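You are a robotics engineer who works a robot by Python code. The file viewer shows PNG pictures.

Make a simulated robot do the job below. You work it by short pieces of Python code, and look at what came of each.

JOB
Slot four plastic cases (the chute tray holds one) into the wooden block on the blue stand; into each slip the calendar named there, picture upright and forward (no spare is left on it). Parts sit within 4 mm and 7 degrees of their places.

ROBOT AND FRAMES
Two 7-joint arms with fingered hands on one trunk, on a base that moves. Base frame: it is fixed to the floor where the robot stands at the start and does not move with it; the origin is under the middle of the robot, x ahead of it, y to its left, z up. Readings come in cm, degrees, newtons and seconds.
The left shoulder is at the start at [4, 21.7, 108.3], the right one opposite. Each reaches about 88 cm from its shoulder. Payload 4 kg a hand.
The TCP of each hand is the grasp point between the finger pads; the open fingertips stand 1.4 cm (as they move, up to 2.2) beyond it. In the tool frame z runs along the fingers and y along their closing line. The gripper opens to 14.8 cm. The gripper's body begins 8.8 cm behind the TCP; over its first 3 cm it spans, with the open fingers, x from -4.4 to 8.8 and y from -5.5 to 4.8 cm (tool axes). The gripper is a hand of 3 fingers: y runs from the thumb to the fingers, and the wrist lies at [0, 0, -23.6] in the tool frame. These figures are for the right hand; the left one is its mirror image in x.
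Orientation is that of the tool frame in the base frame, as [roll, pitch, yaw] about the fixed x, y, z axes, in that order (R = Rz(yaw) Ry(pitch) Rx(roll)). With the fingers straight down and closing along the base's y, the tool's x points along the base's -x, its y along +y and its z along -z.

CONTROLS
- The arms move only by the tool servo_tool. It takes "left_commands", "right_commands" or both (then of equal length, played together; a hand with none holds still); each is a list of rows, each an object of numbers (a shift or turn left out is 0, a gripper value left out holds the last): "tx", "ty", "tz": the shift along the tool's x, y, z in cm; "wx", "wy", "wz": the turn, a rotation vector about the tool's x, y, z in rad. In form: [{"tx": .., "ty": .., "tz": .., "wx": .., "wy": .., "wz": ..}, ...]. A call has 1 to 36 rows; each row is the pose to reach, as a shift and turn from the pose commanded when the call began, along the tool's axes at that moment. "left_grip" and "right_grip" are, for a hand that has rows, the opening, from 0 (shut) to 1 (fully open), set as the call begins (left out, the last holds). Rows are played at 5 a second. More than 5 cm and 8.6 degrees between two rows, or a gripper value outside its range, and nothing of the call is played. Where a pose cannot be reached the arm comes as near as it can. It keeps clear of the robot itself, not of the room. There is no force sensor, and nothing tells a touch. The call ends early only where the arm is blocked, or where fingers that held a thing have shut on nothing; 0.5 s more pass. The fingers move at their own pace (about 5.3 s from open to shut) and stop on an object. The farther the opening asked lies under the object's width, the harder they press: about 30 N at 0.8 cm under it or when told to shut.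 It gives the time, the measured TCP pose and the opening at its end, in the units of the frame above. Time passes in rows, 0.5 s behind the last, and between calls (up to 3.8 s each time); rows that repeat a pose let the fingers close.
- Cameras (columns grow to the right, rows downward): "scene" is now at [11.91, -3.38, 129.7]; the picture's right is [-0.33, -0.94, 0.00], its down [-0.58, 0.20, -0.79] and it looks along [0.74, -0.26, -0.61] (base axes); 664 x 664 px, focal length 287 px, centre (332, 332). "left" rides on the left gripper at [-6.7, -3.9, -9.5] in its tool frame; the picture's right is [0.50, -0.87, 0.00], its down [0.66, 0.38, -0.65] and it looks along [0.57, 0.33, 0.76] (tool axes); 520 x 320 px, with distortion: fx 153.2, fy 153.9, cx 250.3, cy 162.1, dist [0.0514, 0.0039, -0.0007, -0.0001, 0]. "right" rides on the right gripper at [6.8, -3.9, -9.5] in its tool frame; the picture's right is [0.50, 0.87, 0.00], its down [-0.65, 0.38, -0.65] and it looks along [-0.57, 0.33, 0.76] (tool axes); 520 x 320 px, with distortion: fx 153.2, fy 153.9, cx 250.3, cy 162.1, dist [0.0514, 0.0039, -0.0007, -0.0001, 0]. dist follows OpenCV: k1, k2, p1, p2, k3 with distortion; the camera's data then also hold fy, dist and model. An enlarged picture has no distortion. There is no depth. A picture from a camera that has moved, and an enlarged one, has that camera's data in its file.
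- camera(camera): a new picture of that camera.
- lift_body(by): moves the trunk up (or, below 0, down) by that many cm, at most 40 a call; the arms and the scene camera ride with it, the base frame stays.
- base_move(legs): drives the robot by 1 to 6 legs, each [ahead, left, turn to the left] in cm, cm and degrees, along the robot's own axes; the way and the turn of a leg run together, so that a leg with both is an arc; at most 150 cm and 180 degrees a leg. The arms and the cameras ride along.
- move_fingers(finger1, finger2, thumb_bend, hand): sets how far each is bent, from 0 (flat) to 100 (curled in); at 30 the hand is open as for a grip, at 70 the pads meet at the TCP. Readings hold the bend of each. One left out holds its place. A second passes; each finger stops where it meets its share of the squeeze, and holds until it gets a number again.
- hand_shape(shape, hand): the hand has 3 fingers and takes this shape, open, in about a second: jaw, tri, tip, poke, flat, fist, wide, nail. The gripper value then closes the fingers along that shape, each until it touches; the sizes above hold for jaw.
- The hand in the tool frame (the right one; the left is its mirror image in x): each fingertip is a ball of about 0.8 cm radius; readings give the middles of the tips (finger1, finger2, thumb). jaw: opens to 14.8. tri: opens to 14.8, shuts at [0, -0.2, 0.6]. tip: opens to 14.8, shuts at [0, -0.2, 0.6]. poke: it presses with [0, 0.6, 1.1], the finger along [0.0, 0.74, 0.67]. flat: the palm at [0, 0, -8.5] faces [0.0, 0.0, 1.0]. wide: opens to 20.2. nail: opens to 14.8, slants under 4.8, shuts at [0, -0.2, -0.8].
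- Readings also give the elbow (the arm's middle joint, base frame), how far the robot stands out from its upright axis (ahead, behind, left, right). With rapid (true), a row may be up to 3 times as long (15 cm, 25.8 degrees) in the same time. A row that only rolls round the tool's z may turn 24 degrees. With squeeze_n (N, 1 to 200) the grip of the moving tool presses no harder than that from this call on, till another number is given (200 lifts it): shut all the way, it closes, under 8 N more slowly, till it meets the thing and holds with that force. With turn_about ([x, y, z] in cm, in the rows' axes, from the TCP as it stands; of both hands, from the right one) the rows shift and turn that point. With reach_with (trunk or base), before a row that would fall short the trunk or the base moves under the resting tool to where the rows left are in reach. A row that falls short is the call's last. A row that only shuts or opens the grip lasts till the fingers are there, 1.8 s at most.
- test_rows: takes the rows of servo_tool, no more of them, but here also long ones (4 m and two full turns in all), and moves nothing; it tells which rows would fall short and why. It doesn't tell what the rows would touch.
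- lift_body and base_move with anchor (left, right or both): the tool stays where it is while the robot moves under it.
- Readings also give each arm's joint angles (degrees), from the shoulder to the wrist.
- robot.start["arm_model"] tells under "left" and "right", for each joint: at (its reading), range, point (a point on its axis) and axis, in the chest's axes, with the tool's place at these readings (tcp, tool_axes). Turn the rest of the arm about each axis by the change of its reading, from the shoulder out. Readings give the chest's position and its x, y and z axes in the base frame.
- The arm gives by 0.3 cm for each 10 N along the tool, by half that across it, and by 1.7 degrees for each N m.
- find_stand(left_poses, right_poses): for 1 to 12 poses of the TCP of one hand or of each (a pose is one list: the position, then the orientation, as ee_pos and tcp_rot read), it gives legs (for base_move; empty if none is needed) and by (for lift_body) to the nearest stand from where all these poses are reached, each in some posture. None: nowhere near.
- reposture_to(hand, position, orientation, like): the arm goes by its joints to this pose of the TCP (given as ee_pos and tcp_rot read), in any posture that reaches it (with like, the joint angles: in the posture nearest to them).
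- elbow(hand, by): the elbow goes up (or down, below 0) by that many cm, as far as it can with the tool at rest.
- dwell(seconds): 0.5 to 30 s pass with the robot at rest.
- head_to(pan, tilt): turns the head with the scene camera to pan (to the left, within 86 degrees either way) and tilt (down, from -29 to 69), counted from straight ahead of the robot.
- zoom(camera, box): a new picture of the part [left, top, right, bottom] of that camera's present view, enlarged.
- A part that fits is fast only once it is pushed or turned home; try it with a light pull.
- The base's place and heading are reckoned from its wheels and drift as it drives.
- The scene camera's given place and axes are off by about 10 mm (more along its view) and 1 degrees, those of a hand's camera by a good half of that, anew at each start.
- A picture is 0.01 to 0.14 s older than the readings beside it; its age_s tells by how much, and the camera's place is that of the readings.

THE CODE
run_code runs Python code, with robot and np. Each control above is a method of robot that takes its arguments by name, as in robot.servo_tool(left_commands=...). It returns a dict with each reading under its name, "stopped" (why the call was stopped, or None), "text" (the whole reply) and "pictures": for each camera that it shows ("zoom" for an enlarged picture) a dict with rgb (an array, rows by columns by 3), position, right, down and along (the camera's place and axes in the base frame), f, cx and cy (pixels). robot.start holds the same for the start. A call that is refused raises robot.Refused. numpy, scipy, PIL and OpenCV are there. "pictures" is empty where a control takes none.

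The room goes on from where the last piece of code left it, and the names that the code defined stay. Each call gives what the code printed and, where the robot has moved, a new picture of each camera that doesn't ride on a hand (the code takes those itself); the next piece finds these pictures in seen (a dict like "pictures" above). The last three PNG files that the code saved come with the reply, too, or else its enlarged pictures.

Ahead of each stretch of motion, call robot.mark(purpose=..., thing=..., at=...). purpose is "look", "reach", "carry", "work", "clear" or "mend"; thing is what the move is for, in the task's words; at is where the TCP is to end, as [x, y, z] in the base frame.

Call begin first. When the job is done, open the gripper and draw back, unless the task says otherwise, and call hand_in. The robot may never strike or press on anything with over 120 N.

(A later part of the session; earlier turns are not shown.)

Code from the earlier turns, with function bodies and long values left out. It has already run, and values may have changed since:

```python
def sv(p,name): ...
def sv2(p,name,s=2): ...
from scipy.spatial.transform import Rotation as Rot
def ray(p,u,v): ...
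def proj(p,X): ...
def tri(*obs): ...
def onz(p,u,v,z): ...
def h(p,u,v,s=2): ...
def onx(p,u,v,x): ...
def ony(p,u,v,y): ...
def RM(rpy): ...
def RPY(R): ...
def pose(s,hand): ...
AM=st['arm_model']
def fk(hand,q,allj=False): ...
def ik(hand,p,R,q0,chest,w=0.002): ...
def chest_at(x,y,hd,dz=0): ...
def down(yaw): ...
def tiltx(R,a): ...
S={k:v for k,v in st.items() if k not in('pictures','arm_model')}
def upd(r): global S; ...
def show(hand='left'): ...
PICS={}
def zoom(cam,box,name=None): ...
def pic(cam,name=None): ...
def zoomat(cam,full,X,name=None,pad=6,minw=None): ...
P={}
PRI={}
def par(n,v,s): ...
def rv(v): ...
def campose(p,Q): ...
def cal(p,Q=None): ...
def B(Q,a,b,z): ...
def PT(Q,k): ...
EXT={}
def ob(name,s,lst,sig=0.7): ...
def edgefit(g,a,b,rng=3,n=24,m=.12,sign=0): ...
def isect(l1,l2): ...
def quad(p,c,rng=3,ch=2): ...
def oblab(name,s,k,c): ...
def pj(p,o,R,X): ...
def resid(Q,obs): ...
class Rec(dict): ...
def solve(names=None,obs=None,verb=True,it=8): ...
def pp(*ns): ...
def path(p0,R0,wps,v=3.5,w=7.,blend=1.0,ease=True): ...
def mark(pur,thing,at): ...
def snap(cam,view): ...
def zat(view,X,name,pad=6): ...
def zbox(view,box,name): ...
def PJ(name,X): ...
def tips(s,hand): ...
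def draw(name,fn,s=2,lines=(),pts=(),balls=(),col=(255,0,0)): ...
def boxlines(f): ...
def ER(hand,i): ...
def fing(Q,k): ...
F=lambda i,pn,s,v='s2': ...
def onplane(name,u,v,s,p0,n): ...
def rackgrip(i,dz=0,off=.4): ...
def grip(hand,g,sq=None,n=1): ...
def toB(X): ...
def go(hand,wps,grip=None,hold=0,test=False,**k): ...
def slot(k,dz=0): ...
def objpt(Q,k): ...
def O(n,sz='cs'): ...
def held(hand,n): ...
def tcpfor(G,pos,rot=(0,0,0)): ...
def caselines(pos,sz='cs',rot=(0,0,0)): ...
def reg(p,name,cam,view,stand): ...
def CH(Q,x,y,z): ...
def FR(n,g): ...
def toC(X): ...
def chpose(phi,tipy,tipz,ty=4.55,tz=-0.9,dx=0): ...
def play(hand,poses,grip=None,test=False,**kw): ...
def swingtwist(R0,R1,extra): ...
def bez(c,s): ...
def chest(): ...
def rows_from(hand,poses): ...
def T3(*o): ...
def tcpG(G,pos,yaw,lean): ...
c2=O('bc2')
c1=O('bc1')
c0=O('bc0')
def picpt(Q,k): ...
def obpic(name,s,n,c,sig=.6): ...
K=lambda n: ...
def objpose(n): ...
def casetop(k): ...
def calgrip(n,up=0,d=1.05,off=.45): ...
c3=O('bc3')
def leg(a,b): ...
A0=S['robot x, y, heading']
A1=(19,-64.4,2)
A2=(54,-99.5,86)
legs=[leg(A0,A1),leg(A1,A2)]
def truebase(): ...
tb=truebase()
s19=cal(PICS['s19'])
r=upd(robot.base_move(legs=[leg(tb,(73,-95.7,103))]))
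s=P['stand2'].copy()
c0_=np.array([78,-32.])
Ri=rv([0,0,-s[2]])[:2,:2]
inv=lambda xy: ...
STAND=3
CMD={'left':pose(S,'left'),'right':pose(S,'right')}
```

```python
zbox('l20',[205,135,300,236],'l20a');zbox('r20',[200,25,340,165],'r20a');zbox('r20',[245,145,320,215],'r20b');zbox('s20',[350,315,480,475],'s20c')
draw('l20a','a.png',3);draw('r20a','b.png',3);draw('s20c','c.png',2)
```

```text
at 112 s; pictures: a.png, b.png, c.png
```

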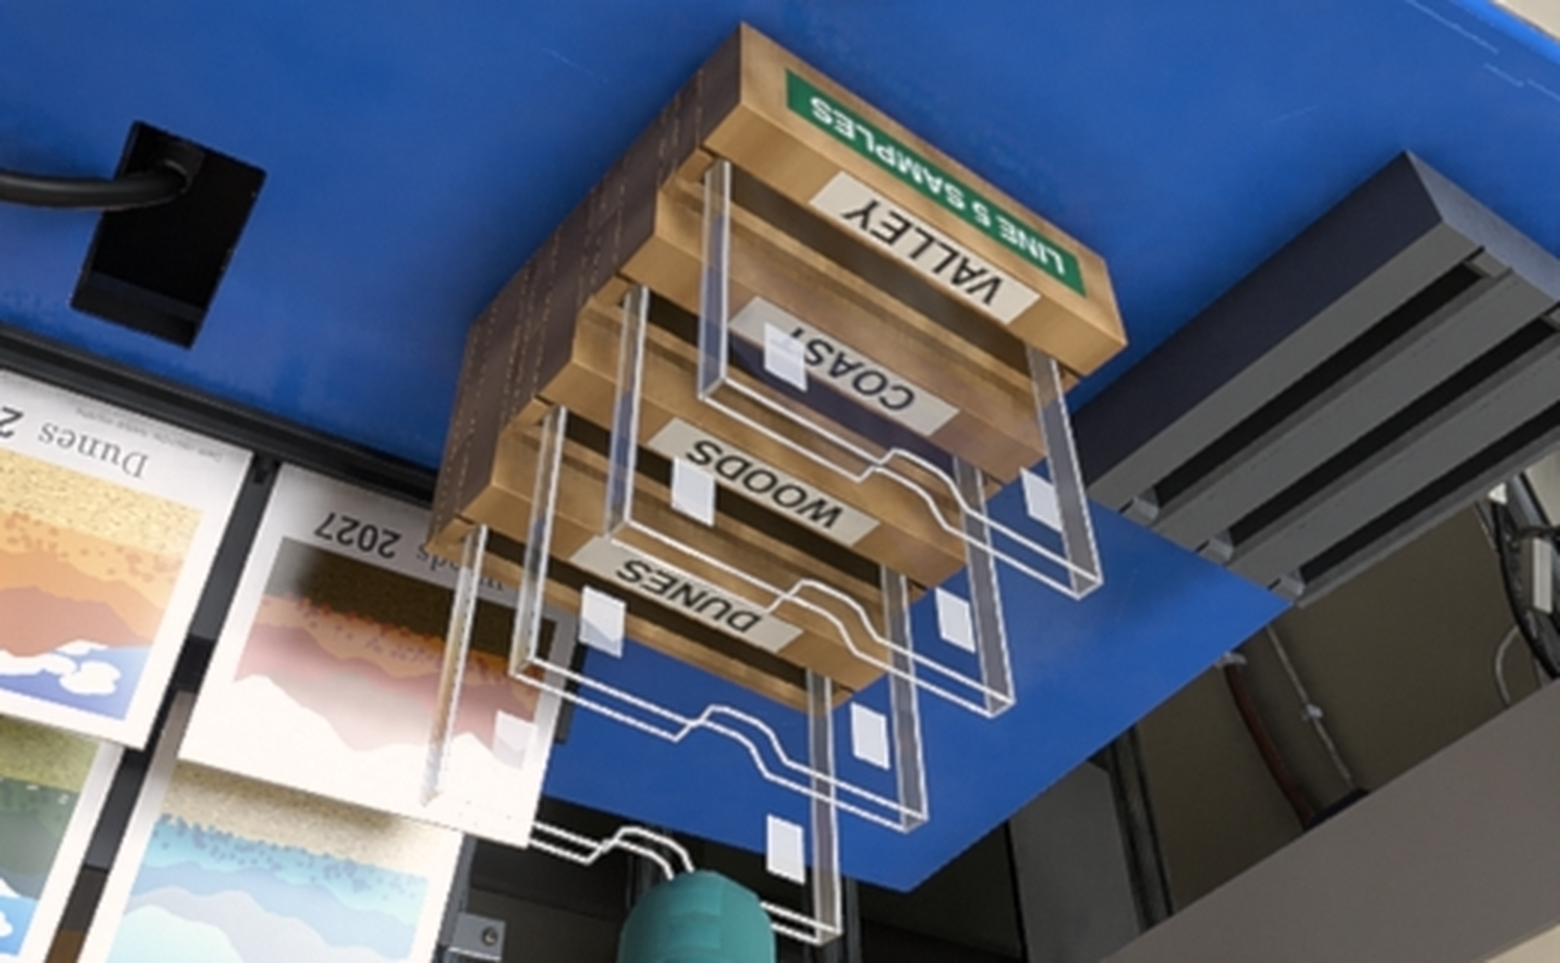

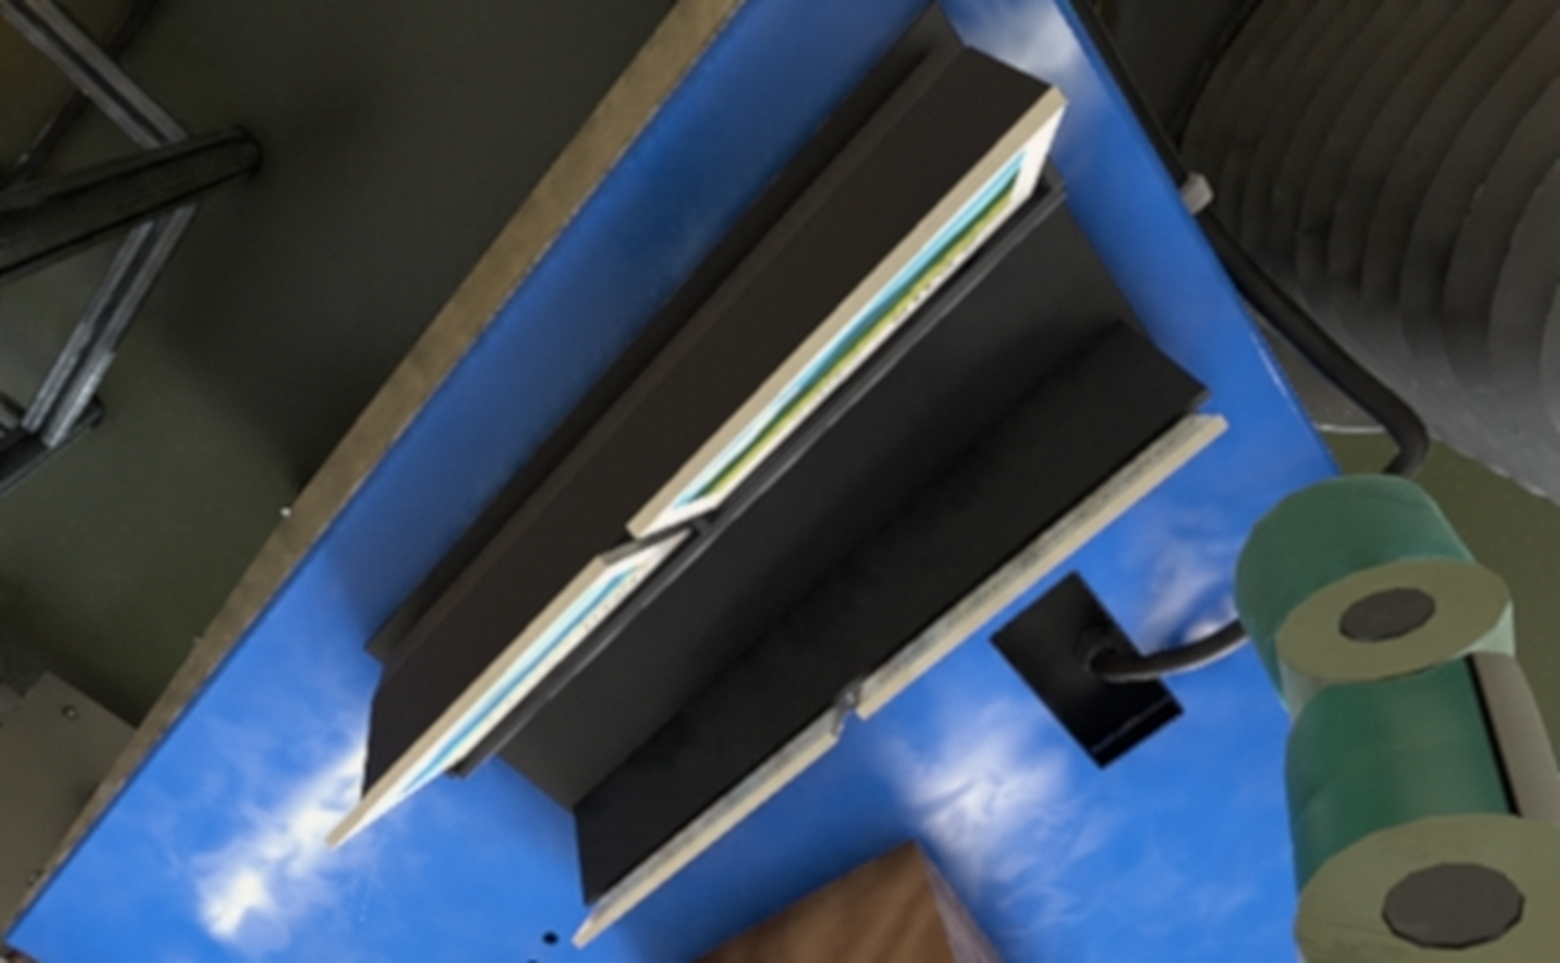

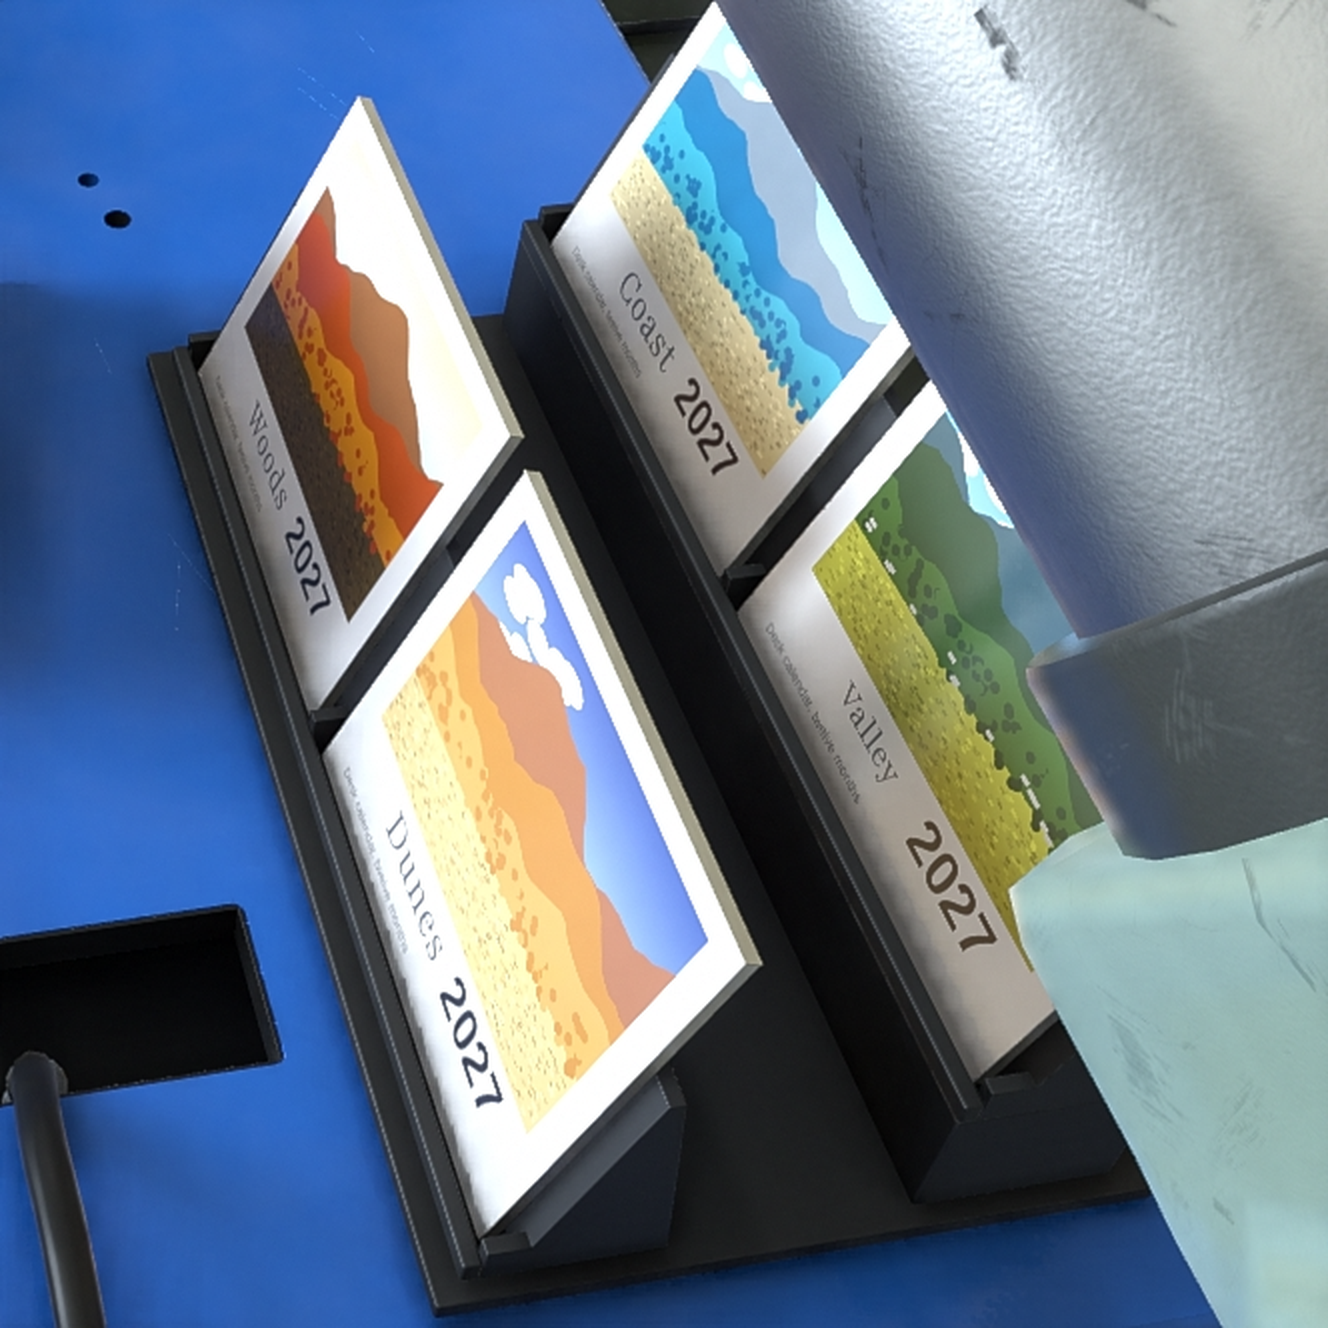

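```python
oblab('s20h',2,3,[950,523,942,792,864,793,877,524])
ob('s20h',2,[(('bot',0,-1),285,1268),(('bot',4,-1),1062,1261),(('back',-1),1062,935),(('back',1),1056,417),(('step',0,-1),251,1139),(('step',1,-1),445,1075),(('step',2,-1),644,1007),(('step',3,-1),850,937),(('step',3,1),877,419),(('step',2,1),704,485),(('rack',0,0,0),55,625),(('rack',0,1,1),113,235),(('rack',1,1,1),694,222),
 (c0(-1,1,1),416,348),(c0(1,1,1),464,347),(c0(-1,-1,1),303,799),(c0(1,-1,1),357,798),(c1(-1,1,1),593,275),(c1(1,1,1),639,274),(c1(-1,-1,1),512,721),(c1(1,-1,1),568,720),(c2(-1,1,1),775,200),(c2(1,1,1),824,199),(c2(-1,-1,1),732,643),(c2(1,-1,1),788,642),(c3(-1,1,1),966,123),(c3(1,1,1),1016,122),(c3(-1,-1,1),956,563),(c3(1,-1,1),1014,562)])
oblab('l20a',3,0,[1004,325,809,206,842,170,1041,294])
ob('l20a',3,[(('bot',0,-1),744,21),(('step',0,-1),740,104),(('step',0,1),1127,343),(('back',-1),425,549),(('rack',0,0,0),1408,150),(('rack',0,0,1),1441,220),
 (c0(-1,1,1),1104,582),(c0(1,1,1),1078,600),(c0(1,-1,1),696,396),(c1(-1,1,1),1016,701),(c1(1,1,1),991,718),(c1(1,-1,1),606,536),(c2(-1,1,1),929,817),(c2(1,1,1),905,834),(c2(1,-1,1),509,672),(c3(-1,1,1),842,932),(c3(1,1,1),818,947),(K('k_woods')(-1,1,1),529,846),(K('k_dunes')(-1,1,1),143,750)])
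kv,kc,kw_,kd=[K('k_'+n) for n in ('valley','coast','woods','dunes')]
ob('r20a',3,[(kv(1,-1,1),1054,85),(kv(-1,-1,1),1069,101),(kv(1,1,1),625,527),(kv(-1,1,1),636,539),(kc(1,-1,1),597,555),(kc(1,1,1),325,839),(kc(-1,1,1),333,848),(kd(1,-1,1),1221,415),(kd(-1,-1,1),1230,427),(kd(-1,1,1),864,719),(kw_(-1,-1,1),839,740),(kw_(-1,1,1),579,949),(kw_(1,1,1),571,941),(('bot',4,-1),915,840)])
ob('s20c',2,[(kw_(-1,1,1),359,96),(kw_(1,1,1),371,98),(kw_(-1,-1,1),509,434),(kw_(1,-1,1),524,436),(kd(-1,1,1),525,471),(kd(1,1,1),539,473),(kd(-1,-1,1),745,963),(kd(1,-1,1),764,964),(kd(-1,-1,0),483,1237)])
obpic('s20c',2,'k_dunes',[(524,520),(708,939),(530,1133),(382,714)]);obpic('s20c',2,'k_woods',[None,None,(349,623),(245,326)]);obpic('s20c',2,'k_coast',[None,None,(765,476),(610,192)]);obpic('s20c',2,'k_valley',[None,None,None,(812,570)])
solve();pp('cam_scene','cam_left','cam_right','stand1','stand2','zt','blk','bd','cs','ks','bc0','bc1','bc2','bc3','k_woods','k_dunes','k_coast','k_valley','v_r20','v_l20','v_s20')
po,Ro=objpose('k_dunes');print('support',[Ro.T@(onplane('s20c',u,v,2,po+Ro@[.25,0,0],Ro[:,0])-po) for u,v in [(669,1106),(531,1243)]])
Rs=down(P['blk'][2]-90)
tgt=(calgrip('dunes',5)[0]+[2,0,16],calgrip('dunes')[1]);q,e,el=ik('right',*tgt,np.array([115,80,-105,122,-105,100,-65.]),chest());print(tgt[0],RPY(tgt[1]),q,e,el)
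```

```text
rms 2.67 n 610
  out ('s2h', ('f', 's2', 'left', 1, None, 0)) [-19.28  22.65]
  out ('s2h', ('f', 's2', 'left', 0, None, 0)) [-18.62  22.19]
  out ('s2h', ('f', 's2', 'left', 2, None, 0)) [-16.27  21.91]
  out ('l2b', ('f', 's2', 'left', 0, None, 0)) [ 6.81 23.36]
cam_scene [ 0.42 -0.07  1.12 -0.43 -0.32 -0.68] +- [0.06 0.06 0.09 0.04 0.06 0.06]
cam_left [ 0.7   0.15  1.12 -0.15  0.03 -0.16] +- [0.04 0.05 0.06 0.05 0.05 0.06]
cam_right [-0.06  0.1  -0.93  0.51  0.7  -0.36] +- [0.1  0.1  0.11 0.08 0.08 0.08]
stand1 [ 2.22 -2.37 -2.11] +- [0.08 0.07 0.07]
stand2 [0.02 0.25 0.21] +- [0.15 0.11 0.13]
zt [71.94] +- [0.09]
blk [ 70.24 -32.16 -11.95] +- [0.07 0.06 0.09]
bd [16.41  4.2   4.35  2.02  0.15  1.77  8.54] +- [0.02 0.01 0.01 0.   0.   0.01 0.01]
cs [14.4   1.02 12.4 ] +- [0.02 0.   0.02]
ks [13.68  0.44 11.7 ] +- [0.02 0.02 0.04]
bc0 [ 2.73  0.07  0.76 -0.03  0.33 -0.45] +- [0.11 0.02 0.02 0.07 0.51 0.07]
bc1 [ 6.9   0.07  2.77 -0.07  0.4  -0.16] +- [0.11 0.02 0.02 0.06 0.5  0.07]
bc2 [11.17  0.05  4.77  0.01  0.18  0.13] +- [0.11 0.01 0.02 0.07 0.49 0.07]
bc3 [15.38 -0.03  6.79  0.05  0.13 -0.01] +- [0.11 0.02 0.03 0.07 0.52 0.08]
k_woods [26.2  -3.88  0.75 -1.51 20.27  8.13] +- [0.05 0.02 0.05 0.08 0.18 0.12]
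k_dunes [ 28.38 -18.6    0.74  -1.52  19.96   8.13] +- [0.05 0.03 0.05 0.08 0.15 0.1 ]
k_coast [37.35 -2.26  4.77 -1.43 20.25  8.23] +- [0.07 0.02 0.05 0.11 0.33 0.19]
k_valley [ 39.46 -16.98   4.76  -1.55  20.46   8.08] +- [0.07 0.03 0.05 0.1  0.3  0.16]
v_r20 [ 0.03 -0.01  0.01  0.04  0.05 -0.03] +- [0.06 0.06 0.06 0.08 0.08 0.09]
v_l20 [ 0.02 -0.06 -0.19  0.09  0.09 -0.07] +- [0.06 0.06 0.05 0.07 0.08 0.07]
v_s20 [-0.18 -0.25  0.18  0.01 -0.17 -0.15] +- [0.06 0.05 0.05 0.05 0.06 0.06]
support [array([ 0.25, -7.55,  7.3 ]), array([ 0.25, -7.49,  1.08])]
[102.11 -56.59 103.74] [-160.      0.09   86.28] [127.6   78.21 -98.81 112.69 -99.19 119.09 -75.7 ] 0.0003383287587872848 [126.97 -76.17 114.34]
at 112 s; pictures: none, as the robot has not moved
```

```python
def fing2(Q,k):
    X=fing(Q,k);s=Q['stand%d'%PICS[k[1]]['stand']];c0_=np.array([78,-32,0.]);return rv([0,0,s[2]])@(X-c0_)+c0_+[s[0],s[1],0]
EXT['f']=fing2
solve();pp('cam_scene','cam_left','cam_right','stand1','stand2','zt','blk','bd','cs','ks','bc0','bc1','bc2','bc3','k_woods','k_dunes','k_coast','k_valley','v_r20','v_l20','v_s20')
tgt=(calgrip('dunes',5)[0]+[2,0,15],calgrip('dunes')[1]);q,e,el=ik('right',*tgt,np.array([115,80,-105,122,-105,100,-65.]),chest());print(tgt[0],RPY(tgt[1]),q,e,el)
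draw('r20','a.png',2,balls=tips(S,'right'))
```

```text
rms 0.95 n 610
  out ('s19h', ('step', 3, -1)) [-3.46 -2.46]
  out ('l15cal', ('pic', 'k_dunes', 'BR')) [-2.83  2.2 ]
  out ('l15a', ('o', 'h15', 'cs', -1, 1, 0)) [-1.57 -3.03]
  out ('s2ch', ('ch', -1, -1, 0)) [-2.4   2.21]
cam_scene [ 0.4  -0.07  1.17 -0.43 -0.24 -0.58] +- [0.06 0.05 0.08 0.04 0.06 0.06]
cam_left [ 0.7   0.21  1.12 -0.19 -0.04 -0.05] +- [0.04 0.04 0.05 0.05 0.05 0.06]
cam_right [ 0.17 -0.05 -1.07  0.51  0.54 -0.21] +- [0.1  0.1  0.1  0.08 0.08 0.08]
stand1 [ 2.59 -2.66 -2.3 ] +- [0.08 0.07 0.07]
stand2 [0.26 0.11 0.05] +- [0.15 0.11 0.13]
zt [72.04] +- [0.07]
blk [ 70.59 -32.4  -12.24] +- [0.07 0.07 0.09]
bd [16.37  4.19  4.34  2.01  0.15  1.76  8.52] +- [0.02 0.01 0.01 0.   0.   0.01 0.01]
cs [14.36  1.02 12.38] +- [0.02 0.   0.02]
ks [13.64  0.44 11.67] +- [0.02 0.02 0.04]
bc0 [ 2.73  0.06  0.75 -0.04  0.3  -0.46] +- [0.11 0.02 0.02 0.07 0.51 0.07]
bc1 [ 6.9   0.07  2.76 -0.07  0.34 -0.16] +- [0.11 0.02 0.02 0.06 0.5  0.07]
bc2 [11.15  0.05  4.76  0.    0.09  0.14] +- [0.11 0.01 0.02 0.07 0.49 0.07]
bc3 [15.36 -0.03  6.78  0.05  0.   -0.01] +- [0.11 0.02 0.03 0.07 0.52 0.08]
k_woods [26.13 -3.86  0.76 -1.5  20.22  8.13] +- [0.05 0.02 0.05 0.08 0.18 0.12]
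k_dunes [ 28.3  -18.54   0.75  -1.51  19.92   8.14] +- [0.05 0.03 0.05 0.08 0.15 0.1 ]
k_coast [37.25 -2.24  4.77 -1.42 20.06  8.23] +- [0.06 0.02 0.05 0.11 0.33 0.19]
k_valley [ 39.35 -16.92   4.76  -1.54  20.32   8.09] +- [0.07 0.03 0.05 0.1  0.3  0.16]
v_r20 [ 0.02 -0.06 -0.04  0.12  0.02 -0.01] +- [0.06 0.06 0.06 0.08 0.08 0.09]
v_l20 [-0.12  0.01 -0.07  0.06 -0.11  0.02] +- [0.06 0.06 0.05 0.07 0.08 0.07]
v_s20 [-0.09 -0.17  0.1  -0.01 -0.02 -0.07] +- [0.06 0.05 0.05 0.05 0.06 0.06]
[102.25 -56.91 102.84] [-160.04    0.08   86.  ] [126.68  79.36 -98.76 114.15 -99.32 117.94 -74.83] 0.00028869037319816576 [127.25 -76.6  113.78]
at 112 s; pictures: a.png
```

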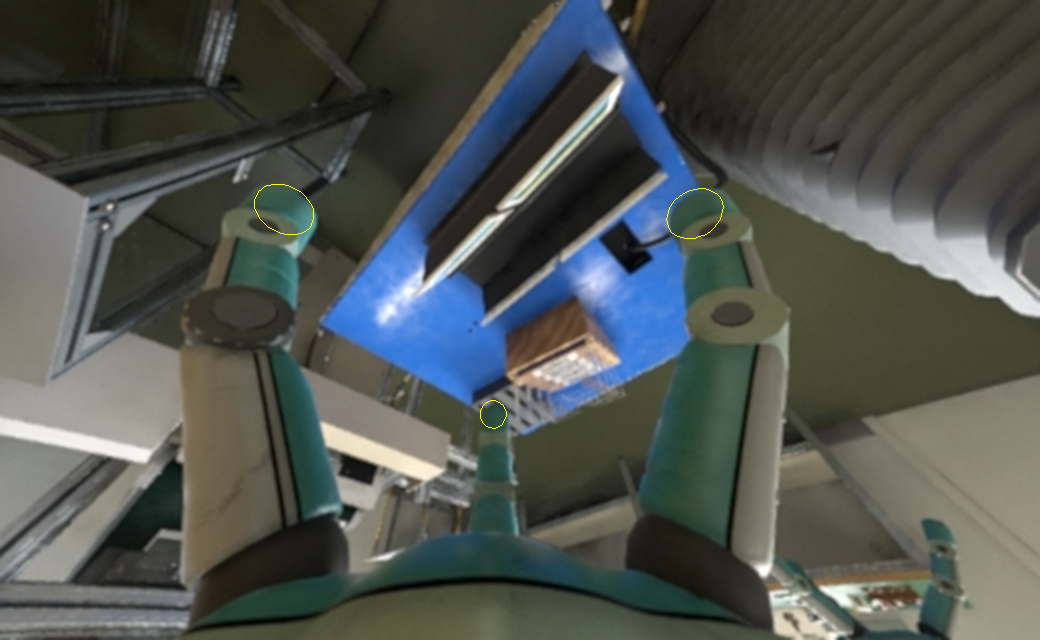

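```python
q0=np.array(S['right_joint angles']);cp,cR=chest()
def simj(qa,qb,n=11):
    for s in np.linspace(0,1,n):
        qq=qa*(1-s)+qb*s;a,Bm,J=fk('right',qq,True);print(round(s,1),'tcp',(cp+cR@a).round(0),'z',(cR@Bm)[:,2],'wrist',(cp+cR@J[5]).round(0),'elbow',(cp+cR@J[3]).round(0))
simj(q0,q)
sols=[];rng=np.random.default_rng(0);rg=np.array(AM['right']['range'])
for i in range(40):
    qi=np.r_[120,70,-100,114,rng.uniform(-160,160,3)];qq,e,el=ik('right',*tgt,qi,chest())
    if e<.05 and all(np.abs(qq-s).max()>40 for s in sols): sols.append(qq);print(qq.round(0),el.round(0))
```

```text
0.0 tcp [112. -53. 109.] z [ 0.  0. -1.] wrist [112. -53. 132.] elbow [ 86. -59. 125.]
0.1 tcp [119. -65. 115.] z [ 0.16 -0.14 -0.98] wrist [116. -62. 138.] elbow [ 91. -59. 126.]
0.2 tcp [120. -78. 122.] z [ 0.18 -0.34 -0.92] wrist [116. -70. 143.] elbow [ 96. -59. 127.]
0.3 tcp [115. -88. 127.] z [ 0.07 -0.51 -0.86] wrist [114. -76. 147.] elbow [101. -60. 127.]
0.4 tcp [107. -92. 130.] z [-0.13 -0.59 -0.8 ] wrist [110. -79. 149.] elbow [106. -61. 127.]
0.5 tcp [ 97. -91. 131.] z [-0.35 -0.55 -0.76] wrist [106. -78. 149.] elbow [110. -63. 126.]
0.6 tcp [ 90. -85. 131.] z [-0.52 -0.41 -0.75] wrist [103. -76. 148.] elbow [114. -65. 125.]
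0.7 tcp [ 87. -76. 127.] z [-0.6  -0.23 -0.77] wrist [102. -71. 146.] elbow [118. -67. 123.]
0.8 tcp [ 89. -67. 121.] z [-0.57 -0.07 -0.82] wrist [103. -65. 141.] elbow [122. -70. 121.]
0.9 tcp [ 95. -60. 113.] z [-0.47  0.02 -0.88] wrist [106. -60. 134.] elbow [125. -73. 117.]
1.0 tcp [102. -57. 103.] z [-0.34  0.02 -0.94] wrist [110. -57. 125.] elbow [127. -77. 114.]
[ 112.   79.  -82.  114.  162. -123. -171.] [127. -76. 112.]
[ 150.   77. -126.  114.  -93.  110.  -74.] [127. -78. 116.]
[ 162.   74. -143.  114.  158. -104.  171.] [127. -79. 119.]
[  -4.  146.  -15.  114.  -31.   64. -105.] [114. -82. 138.]
[ -1. 125.   3. 114. 163. -79. 143.] [123. -82. 129.]
[ 112.  -13.   82.  114.  -54. -148.   62.] [ 82. -59. 122.]
at 112 s; pictures: none, as the robot has not moved
```

```python
mark('reach','Dunes calendar',calgrip('dunes')[0])
try:
    r=upd(robot.reposture_to(hand='right',position=[float(a) for a in tgt[0]],orientation=[float(a) for a in RPY(tgt[1])],like=[float(a) for a in q]));CMD['right']=tgt;print(r['text'])
except robot.Refused as e: print('refused',e)
```

```text
refused it found no way there; nothing moved
at 112 s; pictures: scene
```

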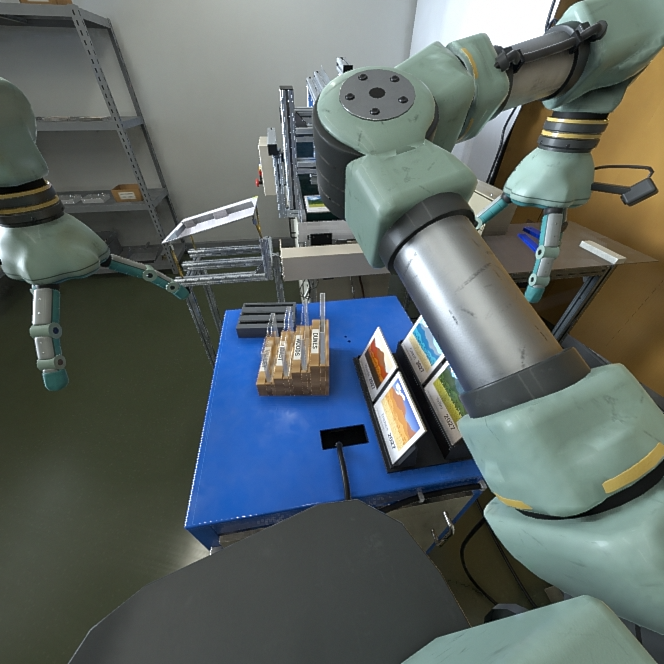

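```python
from scipy.optimize import minimize
pre=calgrip('dunes',5);qpre,_,_=ik('right',*pre,q,chest());print(qpre.round(0))
def jstats(qa,qb,n=11):
    X=[];E=[];Wz=[]
    for s in np.linspace(0,1,n):
        a,Bm,J=fk('right',qa*(1-s)+qb*s,True);X.append(cp+cR@a);E.append((cp+cR@J[3])[2]);Wz.append((cp+cR@J[5])[2])
    X=np.array(X);d=X[-1]-X[0];t=np.clip((X-X[0])@d/(d@d+1e-9),0,1);dev=np.linalg.norm(X-X[0]-t[:,None]*d,axis=1).max()
    return dev,np.linalg.norm(np.diff(X,axis=0),axis=1).sum(),X[:,2].min(),min(E),min(Wz),X[-1]
def cost(qe,j3max):
    dev,L,zmin,ez,wz,Xe=jstats(q0,qe,7);d2,L2,z2,e2,w2,_=jstats(qe,qpre,5)
    return L+L2+.06*np.linalg.norm(qe-q0)+.06*np.linalg.norm(qe-qpre)+3*max(0,dev-16)**2+max(0,105-zmin)**2+max(0,103-min(ez,e2))**2+max(0,qe[2]-j3max)**2
res={}
for j3 in (-20,-60,-80,-95):
    r_=minimize(cost,q0+(qpre-q0)*.7,args=(j3,),method='L-BFGS-B',bounds=[(a+5,b-5) for a,b in rg],options=dict(maxiter=60));qe=r_.x;res[j3]=qe
    a,Bm,J=fk('right',qe,True);print(j3,qe.round(0),round(r_.fun),jstats(q0,qe),RPY(cR@Bm).round(0),(cp+cR@J[3]).round(0))
```

```text
[ 110.   83. -108.  124. -101.   88.  -62.]
-20 [ 77.  15. -20. 139. -49. 159. -56.] 99 (np.float64(9.692439574896765), np.float64(36.34044841233527), np.float64(108.65943358062765), np.float64(102.91320595556441), np.float64(125.45649009481413), array([101.26, -77.94, 110.  ])) [-151.   41. -173.] [ 96. -55. 103.]
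-60 [ 78.  26. -60. 139. -60. 159. -58.] 105 (np.float64(14.93155422656209), np.float64(49.16806577497502), np.float64(108.65943358062765), np.float64(102.95505412588777), np.float64(114.84710002981603), array([ 98.15, -79.03, 109.82])) [-145.   75. -178.] [102. -55. 103.]
-80 [ 80.  30. -80. 139. -55. 159. -58.] 111 (np.float64(16.201521487678217), np.float64(52.54772535512427), np.float64(108.65943358062765), np.float64(102.99017826240781), np.float64(107.6999384053307), array([ 97.59, -78.39, 111.76])) [-26.  79. -58.] [103. -56. 103.]
-95 [102.  53. -95. 139. -55. 159. -59.] 118 (np.float64(16.26276692098668), np.float64(58.49656495863195), np.float64(108.65943358062765), np.float64(113.3561556575816), np.float64(112.655303389544), array([101.12, -81.92, 115.26])) [58. 78.  2.] [116. -62. 113.]
at 112 s; pictures: none, as the robot has not moved
```

```python
def selfd(qa,qb,n=7):
    m=99
    for s in np.linspace(0,1,n):
        a,Bm,J=fk('right',qa*(1-s)+qb*s,True);d=J[3]-J[1];t=np.clip((a-J[1])@d/(d@d),0,1);m=min(m,np.linalg.norm(a-J[1]-t*d))
    return m
qend=ik('right',pre[0]+[1.5,0,7],pre[1],qpre,chest())[0]
def cost(qe,j3max):
    dev,L,zmin,ez,wz,Xe=jstats(q0,qe,7);d2,L2,z2,e2,w2,_=jstats(qe,qend,7)
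    return L+L2+.06*np.linalg.norm(qe-q0)+.06*np.linalg.norm(qe-qend)+3*max(0,dev-16)**2+3*max(0,d2-16)**2+max(0,105-zmin)**2+max(0,104-min(ez,e2))**2+max(0,qe[2]-j3max)**2+3*max(0,23-min(selfd(q0,qe,5),selfd(qe,qend,5)))**2
for j3 in (0,-40,-80):
    r_=minimize(cost,q0+(qend-q0)*.6,args=(j3,),method='L-BFGS-B',bounds=[(a+12,b-12) for a,b in rg],options=dict(maxiter=60));qe=r_.x;res[j3]=qe
    a,Bm,J=fk('right',qe,True);print(j3,qe.round(0),round(r_.fun),np.round(jstats(q0,qe)[:5]),np.round(jstats(qe,qend)[:5]),cp+cR@a,RPY(cR@Bm).round(0),(cp+cR@J[3]).round(0))
simj(q0,res[-40],6);simj(res[-40],qend,6)
```

```text
0 [ 75.  33.  -1.  77. -57. 152. -61.] 111 [ 16.  46. 109. 104. 127.] [ 14.  49.  95. 104. 117.] [103.6  -65.18 127.75] [-89.   9. 164.] [108. -57. 104.]
-40 [ 55.  76. -40.  52. -29. 152. -61.] 113 [ 16.  56. 109. 103. 107.] [  8.  39.  95. 104. 107.] [121.64 -56.37 122.4 ] [-32.  40. 158.] [127. -75. 104.]
-80 [ 53.  89. -80.  24.  18. 152. -62.] 127 [ 11.  49. 109. 104. 101.] [  8.  56.  95. 106. 101.] [142.2  -61.59 121.63] [-10.  33. 132.] [129. -81. 106.]
0.0 tcp [112. -53. 109.] z [ 0.  0. -1.] wrist [112. -53. 132.] elbow [ 86. -59. 125.]
0.2 tcp [124. -62. 113.] z [ 0.27 -0.34 -0.9 ] wrist [118. -54. 135.] elbow [ 95. -55. 118.]
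0.4 tcp [128. -70. 122.] z [ 0.35 -0.76 -0.55] wrist [120. -52. 135.] elbow [105. -56. 112.]
0.6 tcp [126. -70. 130.] z [ 0.16 -0.99  0.01] wrist [122. -46. 129.] elbow [114. -60. 106.]
0.8 tcp [121. -63. 130.] z [-0.27 -0.82  0.51] wrist [128. -44. 118.] elbow [121. -67. 104.]
1.0 tcp [122. -56. 122.] z [-0.71 -0.29  0.64] wrist [138. -50. 107.] elbow [127. -75. 104.]
0.0 tcp [122. -56. 122.] z [-0.71 -0.29  0.64] wrist [138. -50. 107.] elbow [127. -75. 104.]
0.2 tcp [111. -56. 119.] z [-0.89 -0.34  0.29] wrist [132. -48. 112.] elbow [127. -75. 106.]
0.4 tcp [104. -57. 112.] z [-0.92 -0.38 -0.13] wrist [126. -48. 115.] elbow [127. -75. 108.]
0.6 tcp [101. -58. 104.] z [-0.78 -0.35 -0.52] wrist [120. -50. 117.] elbow [127. -76. 109.]
0.8 tcp [101. -58.  98.] z [-0.56 -0.21 -0.8 ] wrist [114. -53. 117.] elbow [128. -77. 111.]
1.0 tcp [102. -57.  95.] z [-0.34  0.02 -0.94] wrist [110. -57. 117.] elbow [128. -78. 111.]
at 112 s; pictures: none, as the robot has not moved
```

```python
def repost(qq):
    a,Bm=fk('right',qq);cp,cR=chest();U,_,Vt=np.linalg.svd(cR@Bm);t=(cp+cR@a,U@Vt)
    r=upd(robot.reposture_to(hand='right',position=[float(x) for x in t[0]],orientation=[float(x) for x in RPY(t[1])],like=[float(x) for x in qq]));CMD['right']=t;show('right');return r
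qmid=res[0].copy();qmid[2]=-8
qend=ik('right',pre[0]+[1.5,0,12],pre[1],qpre,chest())[0];print(np.round(jstats(q0,qmid)[:5]),np.round(jstats(qmid,qend)[:5]))
try:
    r=repost(qmid)
    if not r['stopped']: r=repost(qend)
except robot.Refused as e: print('refused',e)
```

```text
[ 18.  48. 109. 103. 126.] [ 12.  42. 100. 103. 122.]
refused it found no way there; nothing moved
at 112 s; pictures: scene
```

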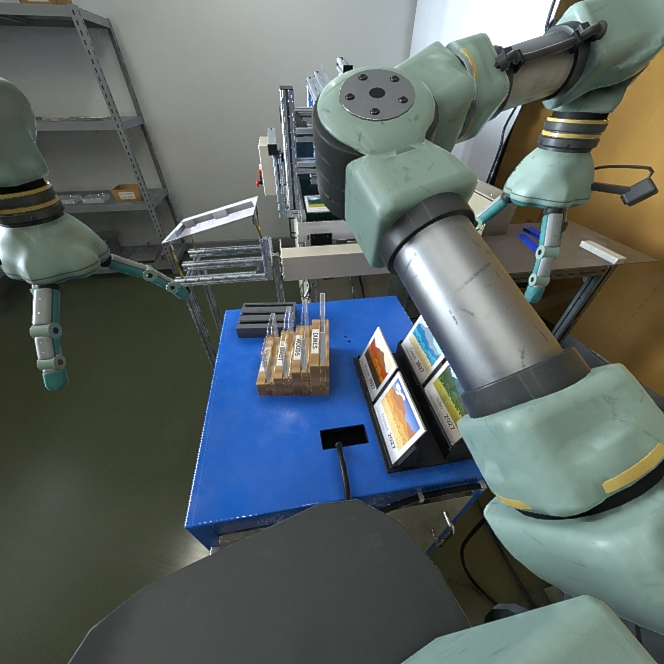

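```python
def fkw(qq):
    a,Bm=fk('right',qq);U,_,Vt=np.linalg.svd(cR@Bm);return (cp+cR@a,U@Vt)
tail=[pre,calgrip('dunes'),calgrip('dunes',6),(casetop(3)+[0,0,13],Rs),(casetop(3),Rs),(casetop(0)+[0,0,13],Rs),calgrip('coast',4)]
print('A via joints');play('right',[fkw(q0+(qmid-q0)*s) for s in np.linspace(0,1,9)[1:]]+[fkw(qmid+(qend-qmid)*s) for s in np.linspace(0,1,9)[1:]]+tail,test=True)
print('B direct joints');play('right',[fkw(q0+(qend-q0)*s) for s in np.linspace(0,1,17)[1:]]+tail,test=True)
p0,R0_=CMD['right']
for ex in (0,360):
    f=swingtwist(R0_,pre[1],ex);play('right',[(p0+(pre[0]-p0)*s,f(s,s)) for s in np.linspace(0,1,9)[1:]]+tail,test=True)
```

```text
A via joints
23 every row is in reach
right fingertips at the last pose, as now bent (base frame): [[116.2, -36.0, 89.1], [115.2, -50.2, 89.0], [104.1, -42.3, 93.3]]
B direct joints
23 every row is in reach
right fingertips at the last pose, as now bent (base frame): [[116.2, -36.0, 89.1], [115.2, -50.2, 89.0], [104.1, -42.3, 93.3]]
twist -165.79921774752856
15 right hand would fall short: row 10, 11 (row 10: joint 3, 7 at its end (1 is at the shoulder); short by 3.7 cm and 0.0 degrees; another posture of the arm reaches the last pose; with reach_with the robot looks for a place from which the rows are in reach)
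right fingertips at the last pose, as now bent (base frame): [[116.2, -36.0, 89.1], [115.2, -50.2, 89.0], [104.1, -42.3, 93.3]]
twist 194.20078225247144
15 right hand would fall short: row 12, 13, 14, 15 (row 12: joint 2, 6 at its end (1 is at the shoulder); short by 21.5 cm and 23.0 degrees; another posture of the arm reaches the last pose; with reach_with the robot looks for a place from which the rows are in reach)
right fingertips at the last pose, as now bent (base frame): [[116.2, -36.0, 89.1], [115.2, -50.2, 89.0], [104.1, -42.3, 93.3]]
at 112 s; pictures: scene
```

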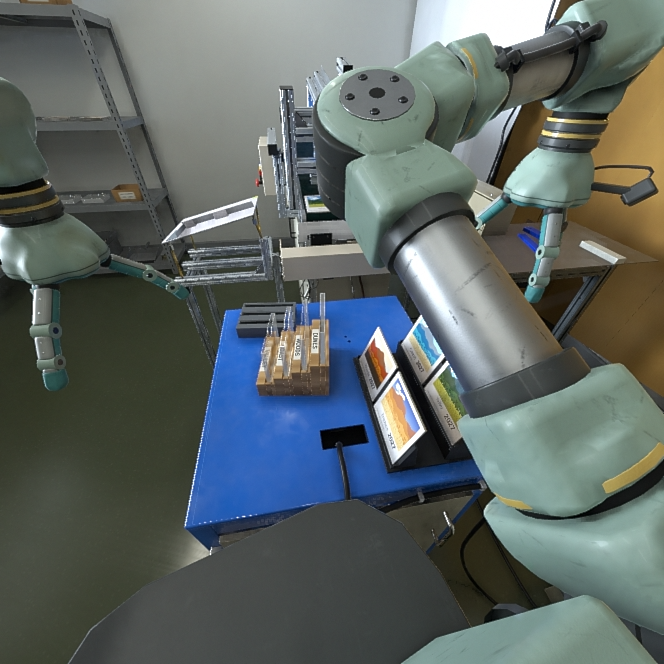

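```python
qend=ik('right',pre[0]+[.5,0,1.5],pre[1],qpre,chest())[0]
qc=2*qmid-.5*(q0+qend);qc=qmid+.35*(qc-qmid)
ss=np.linspace(0,1,300);PP=[fkw(bez([q0,qc,qend],s)) for s in ss]
d=np.r_[0,np.cumsum([max(np.linalg.norm(a[0]-b[0])/4.2,np.degrees(Rot.from_matrix(a[1].T@b[1]).magnitude())/8) for a,b in zip(PP,PP[1:])])];N=int(np.ceil(d[-1]+1.5));print(N)
sp=np.ones(N);sp[[0,-1]]=.45;sp[[1,-2]]=.8;sw=[fkw(bez([q0,qc,qend],s)) for s in np.interp(np.cumsum(sp)/sp.sum()*d[-1],d,ss)];sw[-1]=(pre[0]+[.5,0,1.5],pre[1])
print(np.array([p for p,_ in sw[::3]]).round(0))
txt=robot.test_rows(right_commands=rows_from('right',sw[1::2]+tail))['text'];print(txt)
if 'every row' in txt and N<=36:
    play('right',sw,grip=0.2);show('right')
    sv2(snap('right','r21'),'a.png')
```

```text
33
[[113. -54. 109.]
 [118. -60. 112.]
 [120. -66. 117.]
 [118. -71. 124.]
 [112. -74. 129.]
 [104. -74. 132.]
 [ 96. -71. 131.]
 [ 89. -66. 125.]
 [ 87. -60. 115.]
 [ 91. -56. 104.]
 [ 98. -56.  94.]]
every row is in reach
right fingertips at the last pose, as now bent (base frame): [[116.2, -36.0, 89.1], [115.2, -50.2, 89.0], [104.1, -42.3, 93.3]]
33 rows; at [100.4  -56.64  89.55] [-159.8, 0.3, 85.8] err [-0.35  0.27  0.21] [-0.21  0.25 -0.2 ] w 2.94 [[1.91, 1.21, 0.63], [-1.95, 1.06, 0.57], [0.0, -2.29, 0.56]]
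{'t': 119.6, 'right_ee_pos': [100.4, -56.64, 89.55], 'right_tcp_rot': [-159.8, 0.3, 85.8], 'right_grip_width': 2.94, 'right_shape': 'jaw', 'right_bend': [62.0, 62.0, 62.0], 'right_fingertips': [[1.91, 1.21, 0.63], [-1.95, 1.06, 0.57], [0.0, -2.29, 0.56]], 'right_joint angles': [43.7, 78.1, -29.3, 124.3, -113.1, 109.8, -67.8], 'right_elbow': [127.35, -76.57, 103.75], 'robot x, y, heading': [73.05, -98.55, 100.3], 'chest position': [73.43, -97.98, 108.29], "right joints allow a turn about the tool's z of": [270.0, -100.0]}
at 120 s; pictures: scene, a.png
```

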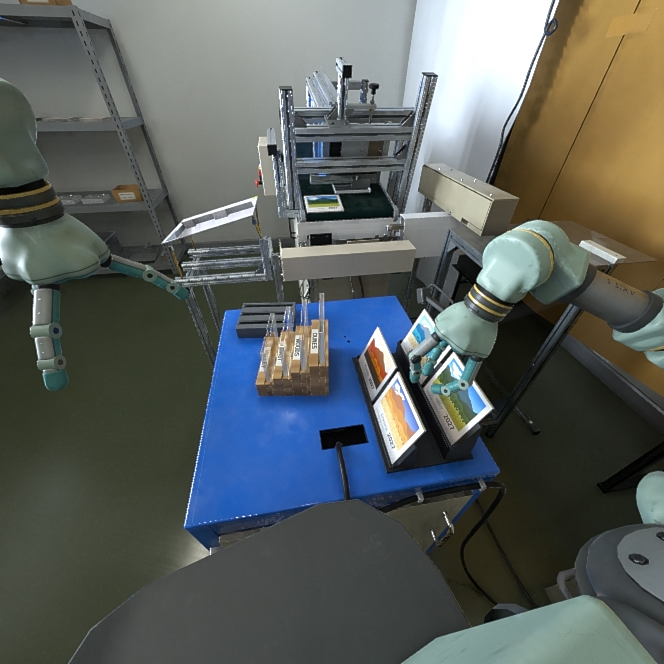

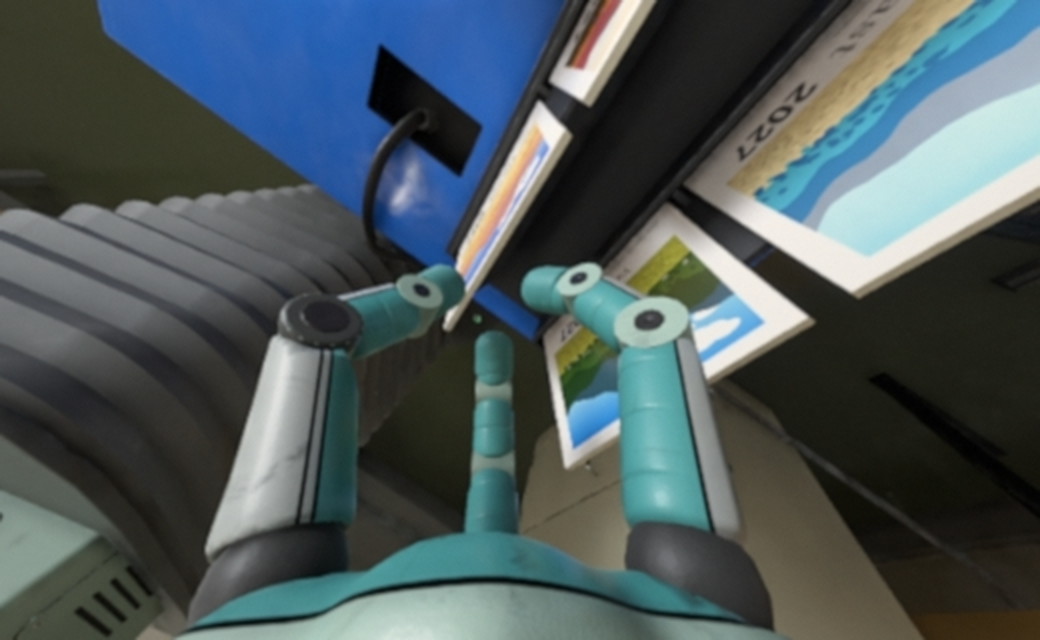

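```python
snap('scene','s21');zbox('s21',[368,335,498,465],'s21c');zbox('r21',[195,40,320,195],'r21a');zbox('r21',[265,80,440,240],'r21b')
L=lambda n:boxlines(lambda a,b,z:PT(P,K('k_'+n)(a,b,z)))
draw('s21c','a.png',2,balls=tips(S,'right'));draw('r21a','b.png',3,balls=tips(S,'right'));draw('r21b','c.png',3)
```

```text
at 120 s; pictures: a.png, b.png, c.png
```

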